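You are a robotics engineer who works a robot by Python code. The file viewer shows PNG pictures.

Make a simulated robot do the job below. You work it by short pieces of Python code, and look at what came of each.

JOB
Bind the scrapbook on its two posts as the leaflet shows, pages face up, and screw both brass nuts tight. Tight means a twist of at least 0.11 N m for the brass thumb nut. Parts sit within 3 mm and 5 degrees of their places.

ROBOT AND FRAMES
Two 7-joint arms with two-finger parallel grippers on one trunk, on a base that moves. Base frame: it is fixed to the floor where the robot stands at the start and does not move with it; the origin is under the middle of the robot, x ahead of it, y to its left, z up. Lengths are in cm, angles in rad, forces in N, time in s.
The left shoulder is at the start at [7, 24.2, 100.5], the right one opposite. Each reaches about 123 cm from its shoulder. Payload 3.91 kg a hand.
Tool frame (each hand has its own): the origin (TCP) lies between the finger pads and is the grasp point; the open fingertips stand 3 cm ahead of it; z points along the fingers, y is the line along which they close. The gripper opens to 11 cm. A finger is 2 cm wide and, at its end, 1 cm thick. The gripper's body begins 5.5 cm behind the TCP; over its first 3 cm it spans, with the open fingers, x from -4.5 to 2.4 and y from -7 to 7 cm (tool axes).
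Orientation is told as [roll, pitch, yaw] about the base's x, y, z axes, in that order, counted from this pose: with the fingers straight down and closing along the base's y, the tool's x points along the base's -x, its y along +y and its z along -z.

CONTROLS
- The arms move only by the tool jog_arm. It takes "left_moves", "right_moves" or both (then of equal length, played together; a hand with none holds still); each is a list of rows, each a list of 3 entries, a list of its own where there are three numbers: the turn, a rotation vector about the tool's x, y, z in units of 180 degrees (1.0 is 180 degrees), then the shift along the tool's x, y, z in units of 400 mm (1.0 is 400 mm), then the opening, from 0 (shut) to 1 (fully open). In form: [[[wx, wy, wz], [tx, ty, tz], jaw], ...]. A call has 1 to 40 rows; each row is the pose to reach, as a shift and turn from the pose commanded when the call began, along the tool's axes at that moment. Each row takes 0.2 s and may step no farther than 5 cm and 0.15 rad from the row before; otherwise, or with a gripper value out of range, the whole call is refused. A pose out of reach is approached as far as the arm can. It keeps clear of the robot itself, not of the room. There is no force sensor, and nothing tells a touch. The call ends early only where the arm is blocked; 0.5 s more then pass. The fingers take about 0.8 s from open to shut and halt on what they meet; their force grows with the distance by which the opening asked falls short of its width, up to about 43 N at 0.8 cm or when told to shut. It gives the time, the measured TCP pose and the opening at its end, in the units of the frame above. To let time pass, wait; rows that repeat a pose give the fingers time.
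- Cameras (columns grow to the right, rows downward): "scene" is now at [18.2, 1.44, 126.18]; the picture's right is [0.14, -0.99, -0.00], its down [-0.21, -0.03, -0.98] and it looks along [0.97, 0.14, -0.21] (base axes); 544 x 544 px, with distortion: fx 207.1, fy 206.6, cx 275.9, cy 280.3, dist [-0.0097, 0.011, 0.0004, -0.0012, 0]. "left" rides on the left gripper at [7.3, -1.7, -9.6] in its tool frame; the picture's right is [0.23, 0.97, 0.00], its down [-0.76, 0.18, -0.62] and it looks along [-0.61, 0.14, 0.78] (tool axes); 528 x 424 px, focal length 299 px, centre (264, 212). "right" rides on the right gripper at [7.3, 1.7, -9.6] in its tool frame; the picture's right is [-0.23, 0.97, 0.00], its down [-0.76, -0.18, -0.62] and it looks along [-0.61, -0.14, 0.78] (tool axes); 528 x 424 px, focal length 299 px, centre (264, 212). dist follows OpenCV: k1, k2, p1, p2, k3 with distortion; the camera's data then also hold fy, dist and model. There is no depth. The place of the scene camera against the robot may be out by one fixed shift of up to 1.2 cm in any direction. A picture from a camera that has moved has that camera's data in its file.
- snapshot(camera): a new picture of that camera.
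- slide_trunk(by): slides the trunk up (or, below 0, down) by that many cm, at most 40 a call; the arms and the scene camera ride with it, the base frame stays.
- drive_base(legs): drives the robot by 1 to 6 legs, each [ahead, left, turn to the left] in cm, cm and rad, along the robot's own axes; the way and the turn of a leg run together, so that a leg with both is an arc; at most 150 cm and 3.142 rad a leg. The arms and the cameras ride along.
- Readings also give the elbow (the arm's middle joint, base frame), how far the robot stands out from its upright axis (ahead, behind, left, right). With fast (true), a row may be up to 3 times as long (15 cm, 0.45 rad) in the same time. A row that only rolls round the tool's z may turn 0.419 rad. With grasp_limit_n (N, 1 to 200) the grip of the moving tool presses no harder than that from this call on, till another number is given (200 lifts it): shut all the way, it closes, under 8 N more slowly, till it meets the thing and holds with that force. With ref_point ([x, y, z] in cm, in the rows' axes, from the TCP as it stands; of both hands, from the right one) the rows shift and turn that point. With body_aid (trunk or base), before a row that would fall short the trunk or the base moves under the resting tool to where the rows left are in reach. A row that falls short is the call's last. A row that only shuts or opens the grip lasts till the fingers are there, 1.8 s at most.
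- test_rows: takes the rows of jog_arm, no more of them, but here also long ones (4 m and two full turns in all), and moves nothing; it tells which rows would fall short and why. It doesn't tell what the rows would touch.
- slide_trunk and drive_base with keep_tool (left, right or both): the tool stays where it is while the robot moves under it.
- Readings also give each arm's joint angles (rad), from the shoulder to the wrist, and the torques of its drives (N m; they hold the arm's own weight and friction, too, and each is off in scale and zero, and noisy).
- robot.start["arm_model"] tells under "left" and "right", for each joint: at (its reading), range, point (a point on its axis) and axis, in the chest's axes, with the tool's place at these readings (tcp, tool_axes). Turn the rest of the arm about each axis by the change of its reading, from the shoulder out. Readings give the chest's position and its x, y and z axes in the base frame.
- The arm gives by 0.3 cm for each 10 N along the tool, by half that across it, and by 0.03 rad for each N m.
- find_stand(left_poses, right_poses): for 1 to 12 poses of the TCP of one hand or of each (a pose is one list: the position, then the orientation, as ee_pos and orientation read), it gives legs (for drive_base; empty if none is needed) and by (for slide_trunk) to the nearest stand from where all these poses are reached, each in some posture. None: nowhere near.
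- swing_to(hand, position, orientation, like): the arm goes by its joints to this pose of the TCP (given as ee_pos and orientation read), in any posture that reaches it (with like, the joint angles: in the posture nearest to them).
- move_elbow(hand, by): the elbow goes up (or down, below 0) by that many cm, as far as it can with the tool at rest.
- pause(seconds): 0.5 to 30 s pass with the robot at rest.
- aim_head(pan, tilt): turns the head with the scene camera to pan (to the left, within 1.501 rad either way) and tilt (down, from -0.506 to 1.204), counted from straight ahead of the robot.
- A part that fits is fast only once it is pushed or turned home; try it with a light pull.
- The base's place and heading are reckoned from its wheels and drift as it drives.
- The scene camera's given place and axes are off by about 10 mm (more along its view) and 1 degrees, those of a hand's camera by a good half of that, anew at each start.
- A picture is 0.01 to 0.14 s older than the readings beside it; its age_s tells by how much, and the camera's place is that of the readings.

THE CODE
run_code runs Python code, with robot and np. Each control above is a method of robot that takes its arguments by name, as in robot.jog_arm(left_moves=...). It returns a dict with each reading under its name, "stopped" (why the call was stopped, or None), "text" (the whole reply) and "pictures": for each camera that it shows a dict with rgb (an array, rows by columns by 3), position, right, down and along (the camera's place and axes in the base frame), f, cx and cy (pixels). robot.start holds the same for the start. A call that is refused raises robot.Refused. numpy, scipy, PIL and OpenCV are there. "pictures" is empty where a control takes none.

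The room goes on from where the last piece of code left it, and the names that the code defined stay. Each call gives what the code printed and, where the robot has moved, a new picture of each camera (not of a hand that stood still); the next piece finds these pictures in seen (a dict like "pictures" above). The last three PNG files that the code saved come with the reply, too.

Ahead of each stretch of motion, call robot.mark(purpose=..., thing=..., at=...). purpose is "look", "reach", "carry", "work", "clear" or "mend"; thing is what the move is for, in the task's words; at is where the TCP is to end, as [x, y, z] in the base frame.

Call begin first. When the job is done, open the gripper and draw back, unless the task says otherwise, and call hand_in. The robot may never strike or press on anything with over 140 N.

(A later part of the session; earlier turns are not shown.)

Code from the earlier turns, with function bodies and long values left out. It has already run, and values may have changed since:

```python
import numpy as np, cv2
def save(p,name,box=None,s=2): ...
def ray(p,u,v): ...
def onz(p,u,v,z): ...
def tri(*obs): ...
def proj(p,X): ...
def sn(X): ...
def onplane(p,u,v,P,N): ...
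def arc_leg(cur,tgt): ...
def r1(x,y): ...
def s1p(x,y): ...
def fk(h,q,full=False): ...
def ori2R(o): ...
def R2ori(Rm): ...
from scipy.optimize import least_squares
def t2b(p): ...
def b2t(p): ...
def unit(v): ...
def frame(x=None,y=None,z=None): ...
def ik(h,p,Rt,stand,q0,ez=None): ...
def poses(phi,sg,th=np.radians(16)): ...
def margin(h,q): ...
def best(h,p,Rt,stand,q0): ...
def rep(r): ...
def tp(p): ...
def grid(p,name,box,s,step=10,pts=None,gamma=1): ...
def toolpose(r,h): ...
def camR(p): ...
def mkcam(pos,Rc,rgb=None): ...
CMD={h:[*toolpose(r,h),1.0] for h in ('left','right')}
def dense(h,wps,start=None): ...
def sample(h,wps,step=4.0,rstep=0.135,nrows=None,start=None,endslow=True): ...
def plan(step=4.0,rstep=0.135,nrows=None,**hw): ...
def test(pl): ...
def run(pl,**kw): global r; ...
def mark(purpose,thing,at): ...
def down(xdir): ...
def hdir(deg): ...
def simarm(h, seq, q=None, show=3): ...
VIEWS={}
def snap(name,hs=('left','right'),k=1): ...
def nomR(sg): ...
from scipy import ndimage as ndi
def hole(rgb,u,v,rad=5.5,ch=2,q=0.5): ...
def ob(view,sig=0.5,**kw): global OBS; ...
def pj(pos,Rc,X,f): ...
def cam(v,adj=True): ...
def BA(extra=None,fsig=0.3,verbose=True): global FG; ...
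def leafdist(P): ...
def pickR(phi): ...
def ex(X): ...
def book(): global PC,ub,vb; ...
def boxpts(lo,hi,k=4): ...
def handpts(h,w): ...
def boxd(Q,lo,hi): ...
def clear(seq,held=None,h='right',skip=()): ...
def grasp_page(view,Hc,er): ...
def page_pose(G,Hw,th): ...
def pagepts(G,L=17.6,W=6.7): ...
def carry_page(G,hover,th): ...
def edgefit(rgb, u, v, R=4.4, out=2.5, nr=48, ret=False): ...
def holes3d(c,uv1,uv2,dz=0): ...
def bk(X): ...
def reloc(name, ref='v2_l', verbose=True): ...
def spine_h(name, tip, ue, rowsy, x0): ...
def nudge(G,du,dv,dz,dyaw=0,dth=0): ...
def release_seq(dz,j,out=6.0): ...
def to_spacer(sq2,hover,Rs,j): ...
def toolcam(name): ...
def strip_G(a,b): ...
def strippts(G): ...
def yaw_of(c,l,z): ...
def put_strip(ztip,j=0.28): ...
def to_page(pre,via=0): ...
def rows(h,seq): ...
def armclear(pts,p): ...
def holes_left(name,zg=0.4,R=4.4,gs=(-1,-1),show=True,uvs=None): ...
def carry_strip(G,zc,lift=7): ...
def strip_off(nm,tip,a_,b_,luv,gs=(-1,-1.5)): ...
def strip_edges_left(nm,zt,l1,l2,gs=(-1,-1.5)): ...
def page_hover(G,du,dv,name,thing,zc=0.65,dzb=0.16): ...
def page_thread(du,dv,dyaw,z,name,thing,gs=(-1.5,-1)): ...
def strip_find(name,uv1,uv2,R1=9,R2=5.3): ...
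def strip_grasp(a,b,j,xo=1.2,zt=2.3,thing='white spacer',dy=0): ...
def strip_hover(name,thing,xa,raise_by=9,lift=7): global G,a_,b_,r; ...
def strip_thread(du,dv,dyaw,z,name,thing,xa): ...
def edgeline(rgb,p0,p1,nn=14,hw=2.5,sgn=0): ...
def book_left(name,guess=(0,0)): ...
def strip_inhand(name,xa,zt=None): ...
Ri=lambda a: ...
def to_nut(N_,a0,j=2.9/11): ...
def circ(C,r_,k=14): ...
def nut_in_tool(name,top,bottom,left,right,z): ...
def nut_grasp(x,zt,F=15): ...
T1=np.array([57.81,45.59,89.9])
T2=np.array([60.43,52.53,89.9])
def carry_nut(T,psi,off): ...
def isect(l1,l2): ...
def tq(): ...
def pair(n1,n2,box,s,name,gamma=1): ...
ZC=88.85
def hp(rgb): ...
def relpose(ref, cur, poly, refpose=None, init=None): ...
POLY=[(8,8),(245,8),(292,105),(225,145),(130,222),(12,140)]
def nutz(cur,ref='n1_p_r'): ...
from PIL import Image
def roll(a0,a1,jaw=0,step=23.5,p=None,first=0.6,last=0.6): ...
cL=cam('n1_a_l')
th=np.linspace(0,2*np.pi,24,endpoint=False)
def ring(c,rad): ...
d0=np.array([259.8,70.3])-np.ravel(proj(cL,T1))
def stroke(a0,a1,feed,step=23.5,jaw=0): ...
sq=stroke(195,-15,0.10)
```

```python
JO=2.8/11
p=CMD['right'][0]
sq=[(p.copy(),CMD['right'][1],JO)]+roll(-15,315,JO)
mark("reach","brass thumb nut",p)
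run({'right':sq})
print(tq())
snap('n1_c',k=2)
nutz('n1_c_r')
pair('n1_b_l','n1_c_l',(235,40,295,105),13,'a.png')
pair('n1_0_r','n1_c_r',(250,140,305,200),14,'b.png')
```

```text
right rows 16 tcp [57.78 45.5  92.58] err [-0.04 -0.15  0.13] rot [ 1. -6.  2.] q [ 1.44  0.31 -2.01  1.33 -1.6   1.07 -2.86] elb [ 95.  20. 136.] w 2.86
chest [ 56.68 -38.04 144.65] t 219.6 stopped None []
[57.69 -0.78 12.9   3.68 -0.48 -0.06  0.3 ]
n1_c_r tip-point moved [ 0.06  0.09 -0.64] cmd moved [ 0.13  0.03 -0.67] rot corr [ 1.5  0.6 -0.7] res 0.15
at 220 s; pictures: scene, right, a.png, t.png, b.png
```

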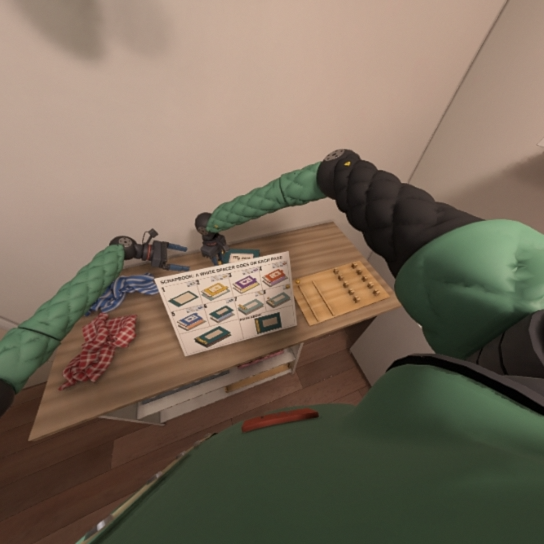

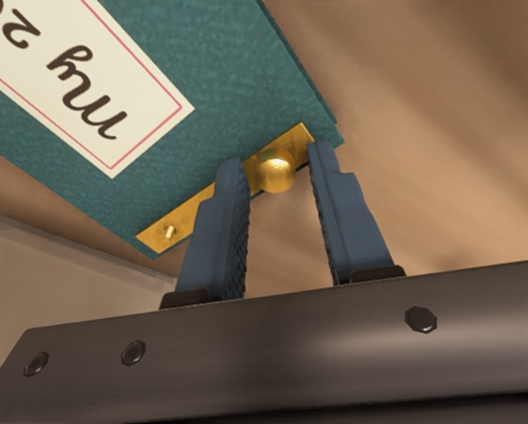

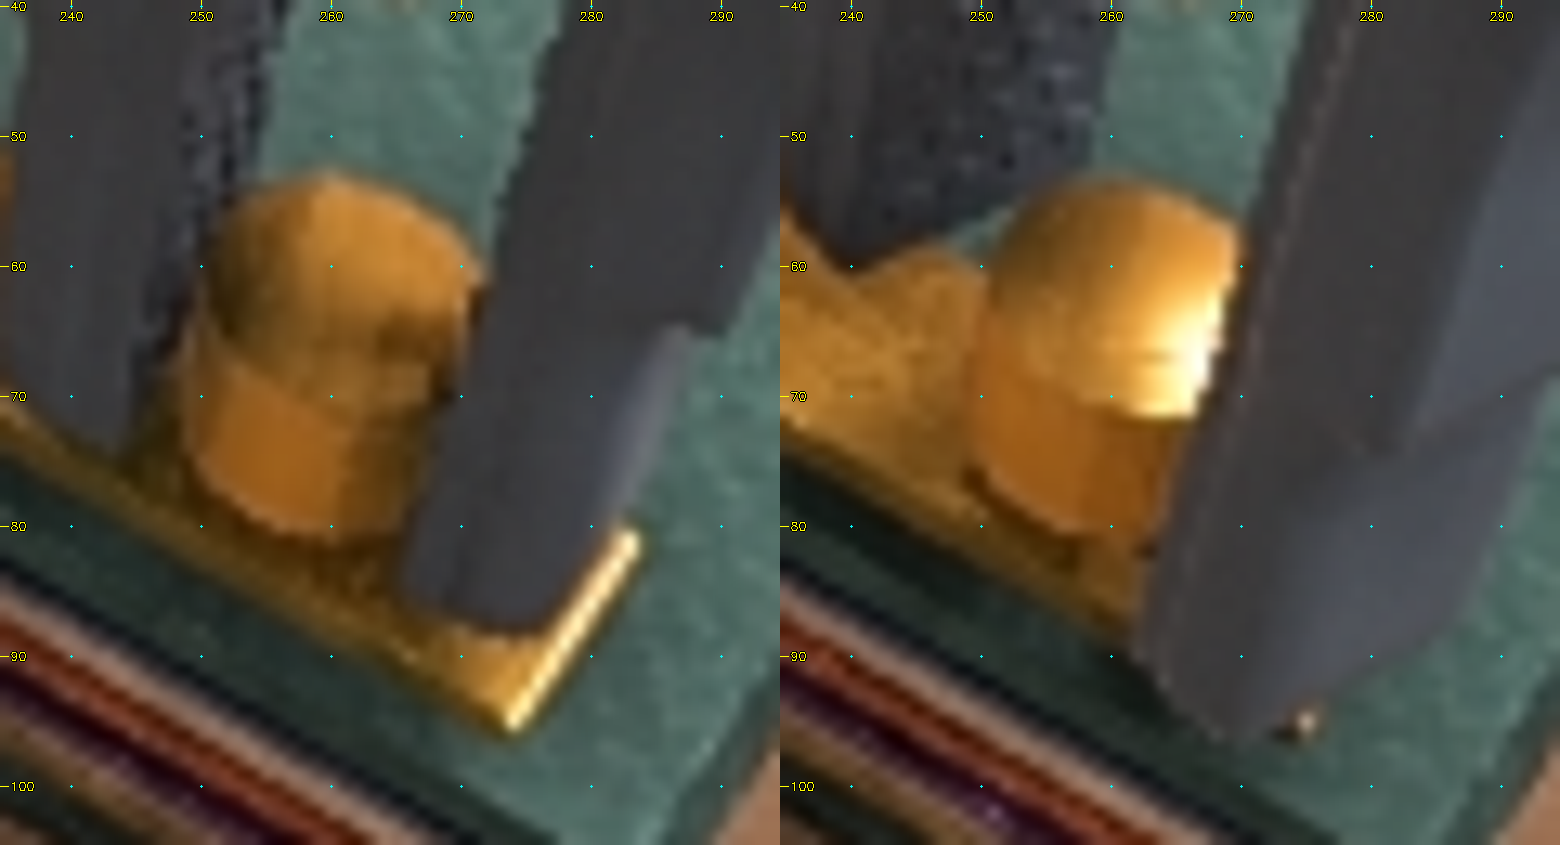

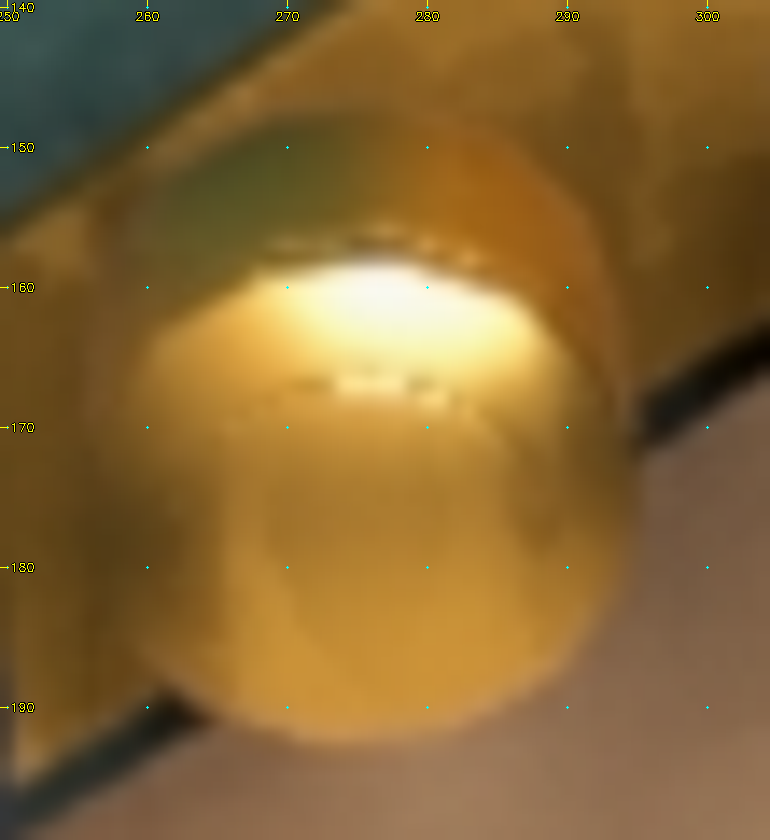

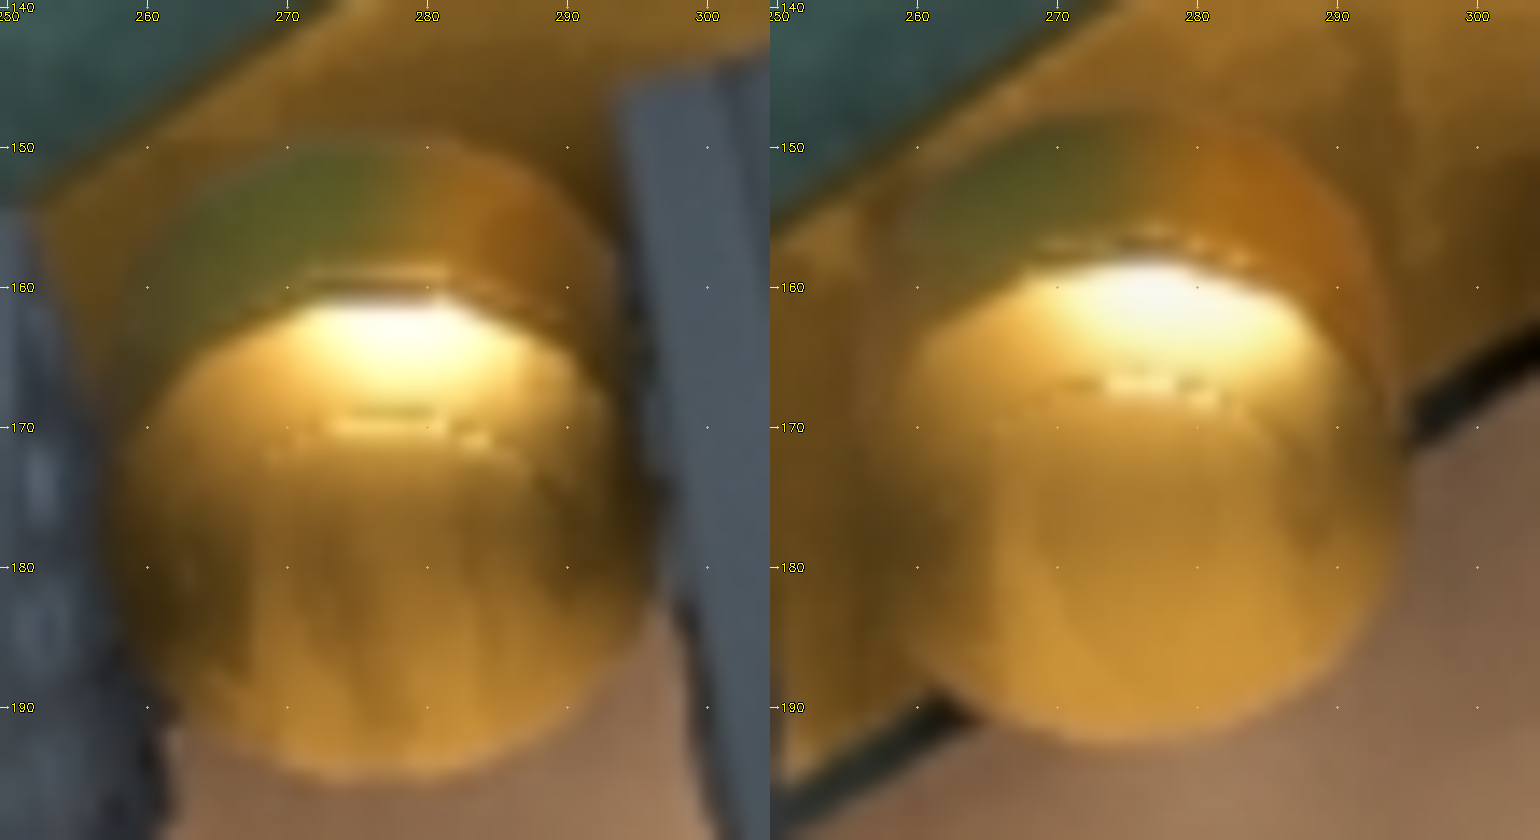

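```python
p=CMD['right'][0]
sq=[(p.copy(),CMD['right'][1],0)]+stroke(315,165,0.2)
mark("work","brass thumb nut",sq[-1][0])
run({'right':sq},grasp_limit_n=15)
print(tq())
snap('n1_d',k=2)
pair('n1_b_l','n1_d_l',(235,40,295,105),13,'a.png')
pair('n1_c_r','n1_d_r',(250,140,305,200),14,'b.png')
pair('n1_b_l','n1_d_l',(130,0,330,140),4,'c.png')
```

```text
right rows 9 tcp [57.7  45.48 92.48] err [-0.12 -0.17  0.23] rot [ 2. -8.  2.] q [ 1.43  0.32 -1.99  1.33 -1.61  1.09 -0.25] elb [ 94.  19. 135.] w 1.72
chest [ 56.75 -37.93 144.67] t 222.9 stopped None []
[57.15 -2.34 12.1   3.76 -0.37 -0.32  0.16]
at 223 s; pictures: scene, right, b.png, t.png, c.png
```

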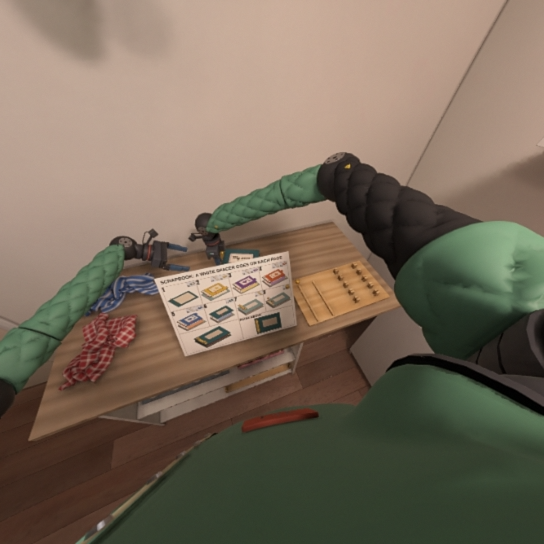

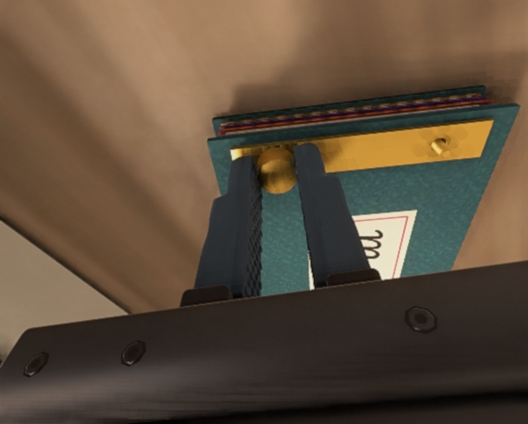

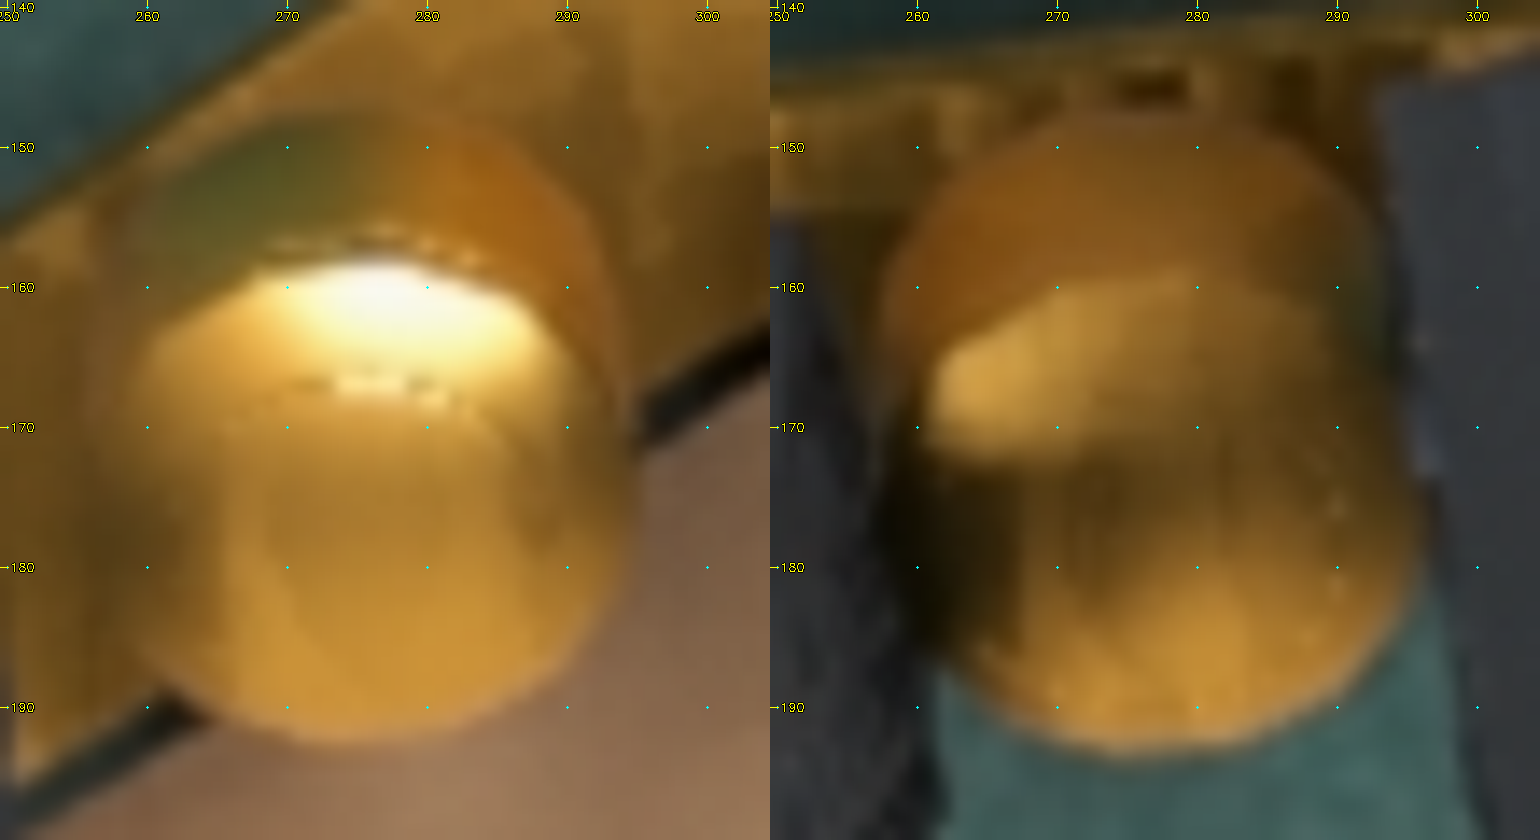

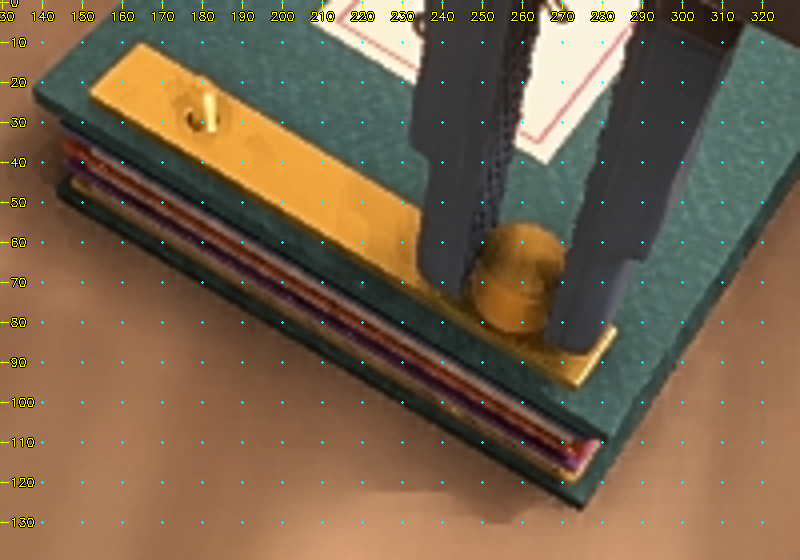

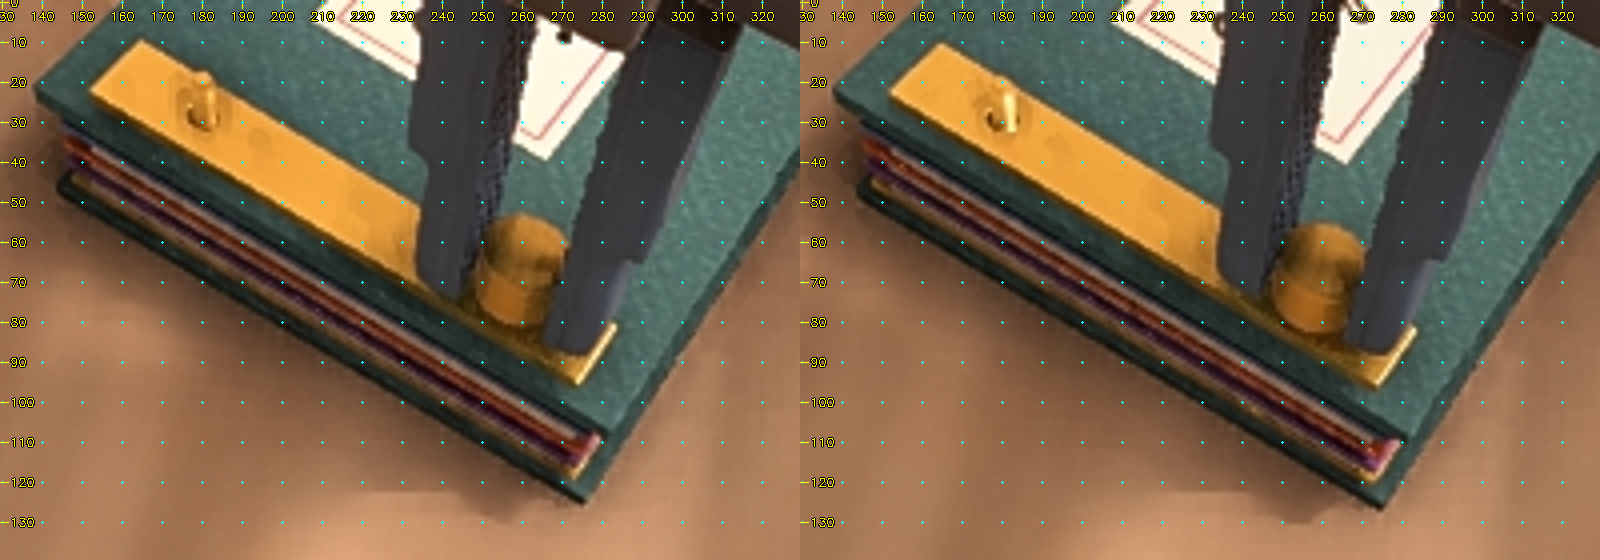

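```python
sq=stroke(165,75,0.2,step=18)
mark("work","brass thumb nut",sq[-1][0])
run({'right':sq})
print(tq())
snap('n1_e',k=2)
pair('n1_d_r','n1_e_r',(250,140,305,200),14,'b.png')
pair('n1_d_l','n1_e_l',(130,0,330,140),4,'c.png')
```

```text
right rows 7 tcp [57.79 45.67 92.44] err [-0.03  0.02  0.39] rot [-3. -0. -1.] q [ 1.42  0.32 -1.99  1.32 -1.61  1.08  1.32] elb [ 95.  19. 136.] w 1.72
chest [ 56.73 -38.14 144.89] t 224.8 stopped None []
[54.69  1.47 10.82  1.32 -0.62  0.06  0.33]
at 225 s; pictures: scene, right, b.png, t.png, c.png
```

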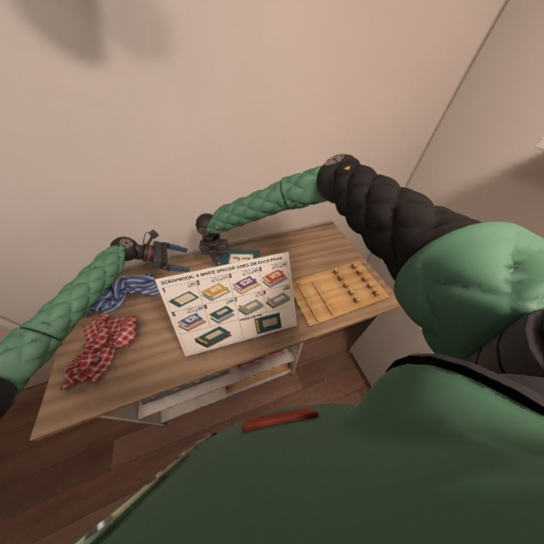

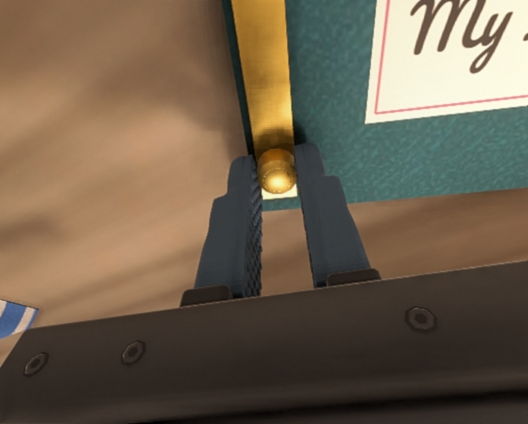

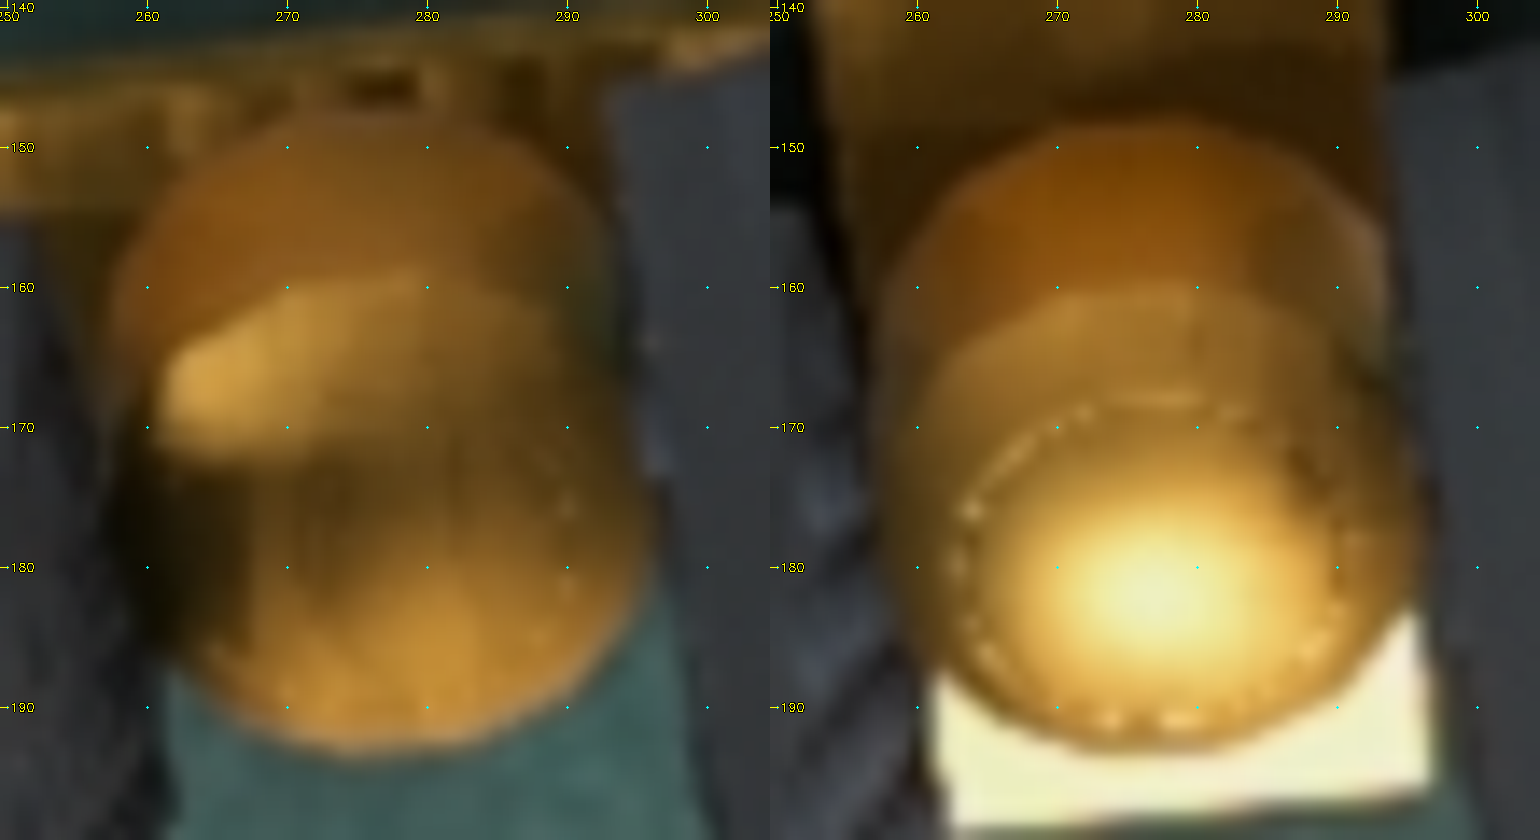

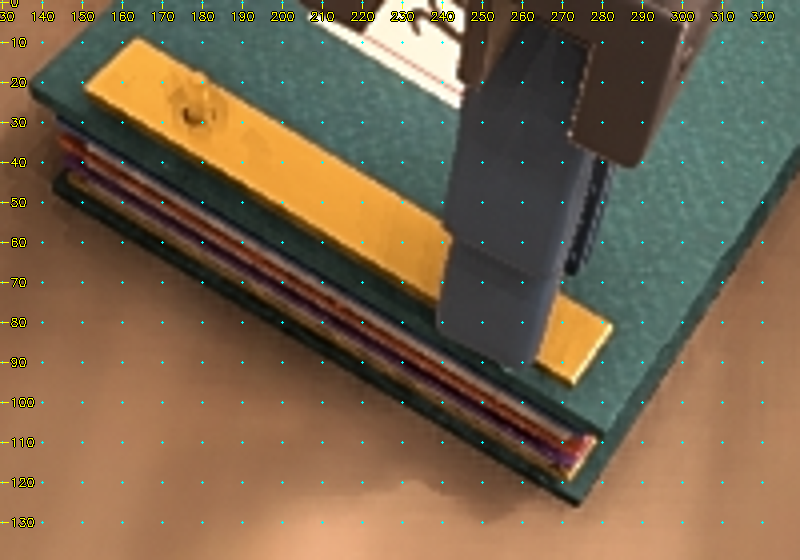

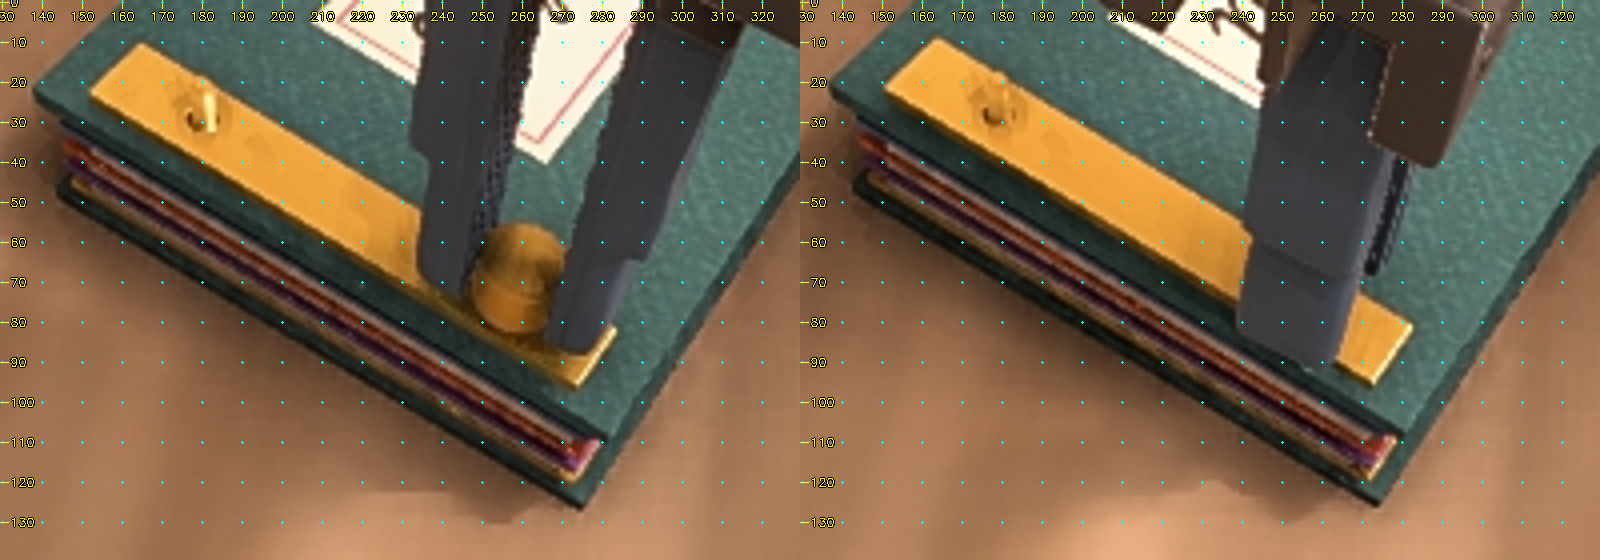

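```python
sq=stroke(75,20,0.08,step=15)
mark("work","brass thumb nut",sq[-1][0])
run({'right':sq})
print(tq())
snap('n1_f',k=2)
pair('n1_e_r','n1_f_r',(250,140,305,200),14,'b.png')
pair('n1_e_l','n1_f_l',(130,0,330,140),4,'c.png')
```

```text
right rows 5 tcp [57.76 45.69 92.41] err [-0.06  0.04  0.44] rot [ 5. -2.  5.] q [ 1.42  0.32 -1.98  1.32 -1.62  1.09  2.28] elb [ 95.  19. 136.] w 1.72
chest [ 56.68 -38.1  144.77] t 226.1 stopped None []
[53.36  1.17  8.8   2.69 -0.57  0.32  0.42]
at 226 s; pictures: scene, right, b.png, t.png, c.png
```

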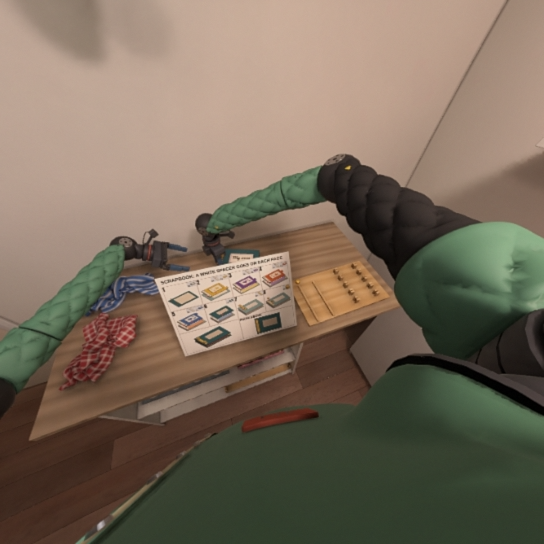

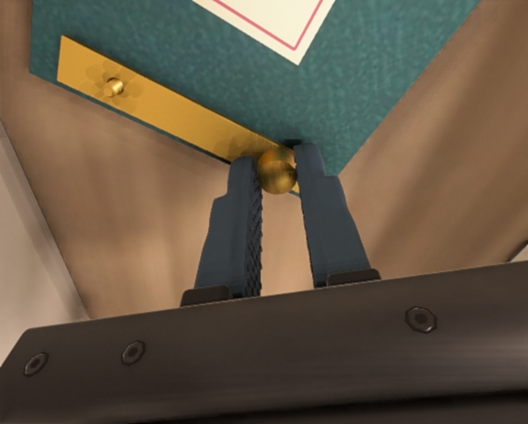

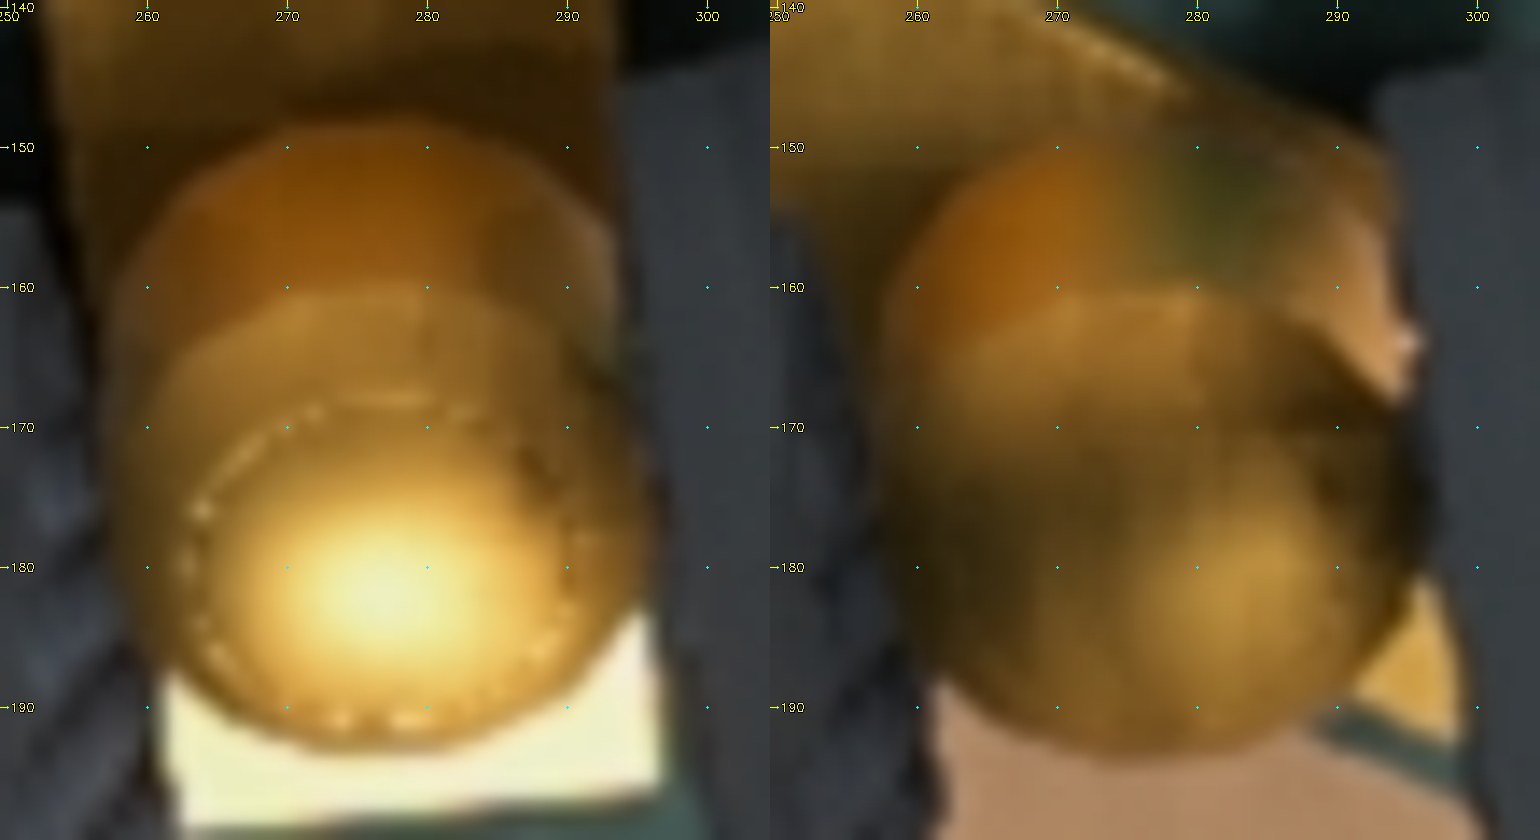

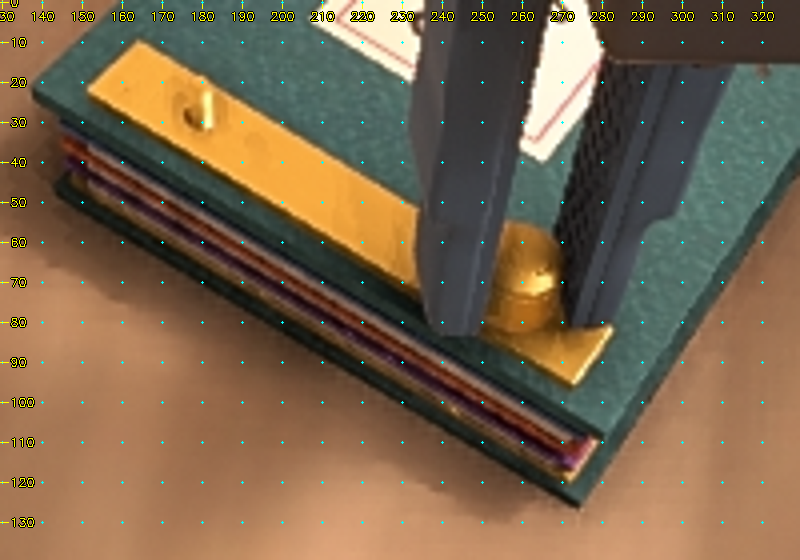

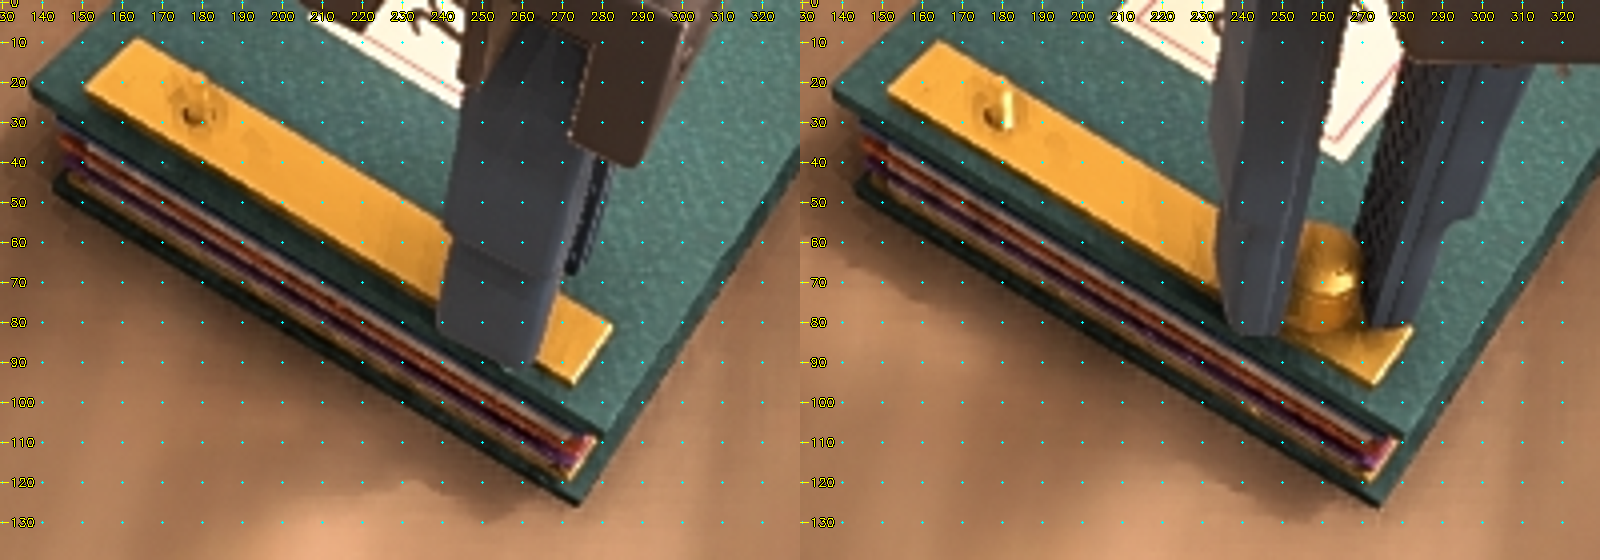

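```python
snap('n1_f',k=8)
def shiftL(nm,ref='n1_h_l',box=(135,5,235,100)):
    x0,y0,x1,y1=box
    A=cv2.cvtColor(VIEWS[ref]['rgb'],cv2.COLOR_RGB2GRAY).astype(np.float32);B=cv2.cvtColor(VIEWS[nm]['rgb'],cv2.COLOR_RGB2GRAY).astype(np.float32)
    m=np.zeros(A.shape,np.uint8);cv2.fillPoly(m,[np.array([(134,18),(150,5),(165,5),(170,40),(228,72),(228,88),(262,105),(284,104),(278,130),(140,55)],np.int32)],1)
    ys,xs=np.nonzero(m);A=cv2.GaussianBlur(A,(0,0),0.8);B=cv2.GaussianBlur(B,(0,0),0.8);c=np.array([260,75.])
    def f(x):
        u=xs-c[0];v=ys-c[1]
        return (x[3]*ndi.map_coordinates(B,[c[1]+v+x[1]+x[2]*u/100,c[0]+u+x[0]-x[2]*v/100],order=1)+x[4]-A[ys,xs])/5
    s=least_squares(f,[0,-1.5,0,1,0],loss='soft_l1');return s.x[:3]
names=['n1_a','n1_b','n1_c','n1_d','n1_f']
ims=[]
for nm in names:
    d=shiftL(nm+'_l');print(nm,d)
    M=np.float32([[1,0,-d[0]],[0,1,-d[1]]]);im=cv2.warpAffine(VIEWS[nm+'_l']['rgb'],M,(528,424),flags=cv2.INTER_CUBIC)
    grid(im,'/tmp/t.png',(245,48,277,98),10,step=5,gamma=0.8);ims.append(np.array(Image.open('/tmp/t.png')))
Image.fromarray(np.hstack(ims)).save('a.png')
ims=[]
for nm in ['n1_c','n1_d','n1_e','n1_f']:
    grid(VIEWS[nm+'_r'],'/tmp/u.png',(252,142,302,198),8,step=5,gamma=0.7);ims.append(np.array(Image.open('/tmp/u.png')))
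Image.fromarray(np.hstack(ims)).save('b.png')
import os;os.remove('/tmp/t.png');os.remove('/tmp/u.png')
```

```text
n1_a [ 0.01 -1.67  0.01]
n1_b [ 0.08 -2.58  0.14]
n1_c [ 0.39 -2.54  0.01]
n1_d [-0.01 -1.45  0.39]
n1_f [-0.29 -1.55  0.74]
at 226 s; pictures: a.png, b.png
```

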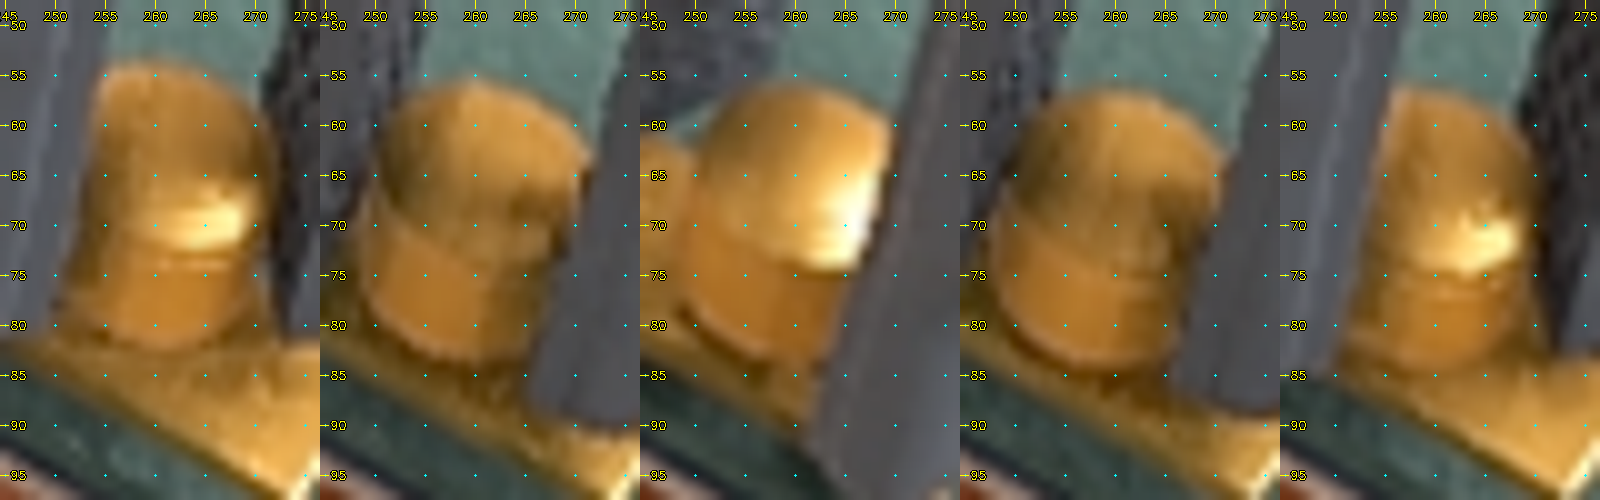

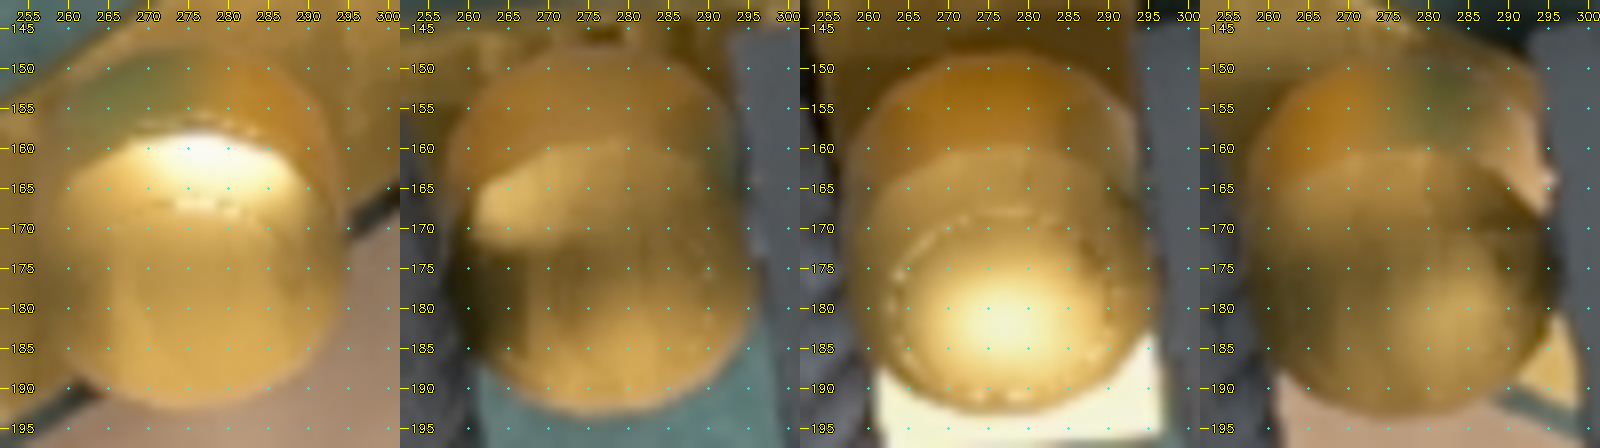

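```python
def facet(nm,z=2.1,a0=140,a1=220,c0=None,plot=None):
    tc=toolcam(nm);im=VIEWS[nm]['rgb'].astype(float)
    c=np.array([0.,0.]) if c0 is None else np.array(c0)
    for it in range(3):
        an=np.radians(np.arange(a0,a1+.1,1.5));rr=np.arange(0.72,1.08,0.005);R_=[]
        for a in an:
            P=np.c_[c[0]+rr*np.cos(a),c[1]+rr*np.sin(a),np.full(len(rr),z)];uv=np.array(proj(tc,P))
            pr=np.stack([ndi.map_coordinates(im[...,k],[uv[:,1],uv[:,0]],order=3) for k in range(3)],1)
            s_=pr[:,2]-0.45*pr[:,0]
            g=np.abs(np.gradient(ndi.gaussian_filter1d(s_,3)));g=np.clip(g-0.4*g.max(),0,None);R_.append((g*rr).sum()/g.sum())
        R_=np.array(R_)
        if it<2:
            A=np.c_[np.cos(an),np.sin(an)];x=np.linalg.lstsq(A,R_-0.885,rcond=None)[0];c=c+x
    out=[]
    for n in (10,12,14,16):
        A=np.c_[np.ones(len(an)),np.cos(an),np.sin(an),np.cos(n*an),np.sin(n*an)];x,res=np.linalg.lstsq(A,R_,rcond=None)[:2]
        out.append((n,round(float(np.hypot(x[3],x[4])),4),round(float(np.degrees(np.arctan2(x[4],x[3]))/n%(360/n)),1),round(float(np.sqrt(res[0]/len(an))),4)))
    print(nm,c.round(3),out);return an,R_
import matplotlib;matplotlib.use('Agg');import matplotlib.pyplot as plt
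plt.figure(figsize=(10,7))
for i,nm in enumerate(['n1_0','n1_a','n1_b','n1_c','n1_d','n1_e','n1_f']):
    an,R_=facet(nm+'_r',a0=135,a1=232);plt.plot(np.degrees(an),R_+0.04*i,label=nm)
plt.legend();plt.grid();plt.savefig('a.png');plt.close()
```

```text
Traceback (most recent call last):
  File "code116", line 19, in <module>
    import matplotlib;matplotlib.use('Agg');import matplotlib.pyplot as plt
    ^^^^^^^^^^^^^^^^^
ModuleNotFoundError: No module named 'matplotlib'
at 226 s; pictures: none, as the robot has not moved
```

```python
def plotf(nms,file='a.png',**kw):
    im=np.full((130*len(nms)+40,1100,3),255,np.uint8)
    for a in range(135,235,5):
        X=int((a-130)*10);cv2.line(im,(X,0),(X,im.shape[0]),(220,220,220),1);cv2.putText(im,str(a),(X-12,12),0,0.4,(0,0,0),1)
    for i,nm in enumerate(nms):
        an,R_=facet(nm+'_r',**{**dict(a0=135,a1=232),**kw})
        pts=np.c_[(np.degrees(an)-130)*10,90+130*i-(R_-0.885)*1800].astype(np.int32);cv2.polylines(im,[pts],False,(200,0,0),2);cv2.putText(im,nm,(1030,90+130*i),0,0.5,(0,0,0),1)
    Image.fromarray(im).save(file)
plotf(['n1_0','n1_a','n1_b','n1_c','n1_d','n1_e','n1_f'])
```

```text
n1_0_r [-0.   -0.01] [(10, 0.0032, 8.8, 0.0091), (12, 0.0026, 2.0, 0.0092), (14, 0.0038, 0.6, 0.009), (16, 0.0016, 3.2, 0.0093)]
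n1_a_r [-0.04 -0.01] [(10, 0.0009, 11.4, 0.0093), (12, 0.0064, 1.9, 0.0082), (14, 0.005, 2.9, 0.0087), (16, 0.0047, 8.1, 0.0088)]
n1_b_r [-0.01 -0.01] [(10, 0.0031, 10.1, 0.0063), (12, 0.0024, 27.6, 0.0065), (14, 0.0059, 22.1, 0.0052), (16, 0.0036, 17.2, 0.0062)]
n1_c_r [ 0.16 -0.07] [(10, 0.0097, 4.0, 0.015), (12, 0.0042, 10.4, 0.0161), (14, 0.0127, 16.9, 0.0138), (16, 0.0153, 17.3, 0.0124)]
n1_d_r [0.08 0.01] [(10, 0.0022, 32.0, 0.0069), (12, 0.0051, 26.0, 0.0062), (14, 0.0064, 21.2, 0.0055), (16, 0.0043, 19.3, 0.0064)]
n1_e_r [ 0.03 -0.  ] [(10, 0.0023, 32.1, 0.0059), (12, 0.006, 25.7, 0.0045), (14, 0.0064, 22.3, 0.004), (16, 0.0032, 20.2, 0.0057)]
n1_f_r [ 0.02 -0.01] [(10, 0.0031, 27.6, 0.0068), (12, 0.0075, 22.0, 0.0049), (14, 0.0073, 18.3, 0.0051), (16, 0.002, 16.6, 0.007)]
at 226 s; pictures: a.png
```

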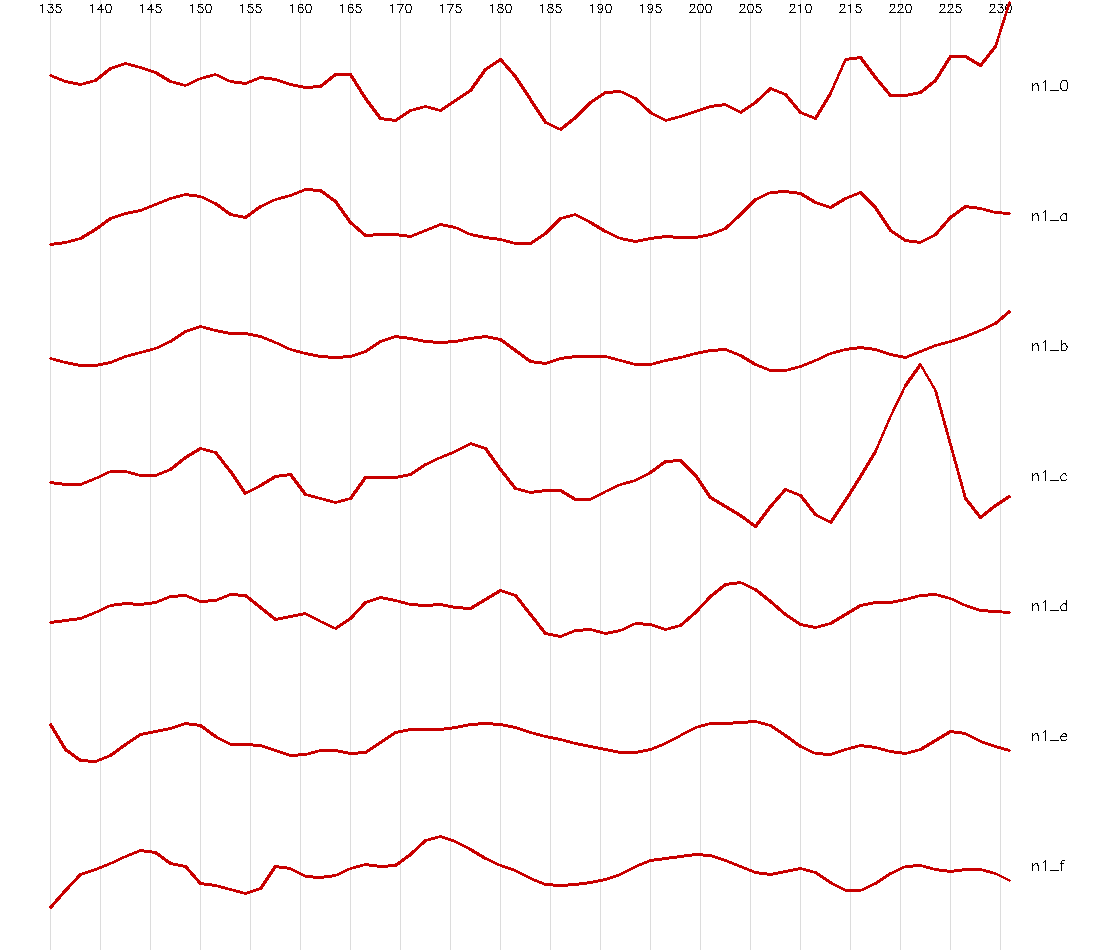

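```python
p=CMD['right'][0]
mark("work","brass thumb nut",p)
run({'right':[(p.copy(),down(hdir(a)),0) for a in (13,7)]})
print(tq())
snap('n1_i',k=8)
plotf(['n1_e','n1_f','n1_i'])
print(shiftL('n1_i_l'))
pair('n1_f_r','n1_i_r',(250,140,305,200),14,'b.png',gamma=0.7)
pair('n1_f_l','n1_i_l',(235,40,295,105),13,'c.png')
os.remove('/tmp/t.png')
```

```text
right rows 2 tcp [57.75 45.7  92.4 ] err [-0.07  0.05  0.43] rot [ 5. -0.  4.] q [ 1.42  0.32 -1.98  1.32 -1.63  1.09  2.5 ] elb [ 95.  19. 136.] w 1.72
chest [ 56.68 -38.08 144.78] t 226.8 stopped None []
[52.92  2.11  9.95  1.55 -0.68  0.32  0.18]
n1_e_r [ 0.03 -0.  ] [(10, 0.0023, 32.1, 0.0059), (12, 0.006, 25.7, 0.0045), (14, 0.0064, 22.3, 0.004), (16, 0.0032, 20.2, 0.0057)]
n1_f_r [ 0.02 -0.01] [(10, 0.0031, 27.6, 0.0068), (12, 0.0075, 22.0, 0.0049), (14, 0.0073, 18.3, 0.0051), (16, 0.002, 16.6, 0.007)]
n1_i_r [ 0.02 -0.01] [(10, 0.0028, 18.1, 0.0074), (12, 0.0062, 22.4, 0.0063), (14, 0.0096, 20.3, 0.0034), (16, 0.0062, 18.2, 0.0062)]
[-0.34 -1.56  0.77]
at 227 s; pictures: scene, right, a.png, b.png, c.png
```

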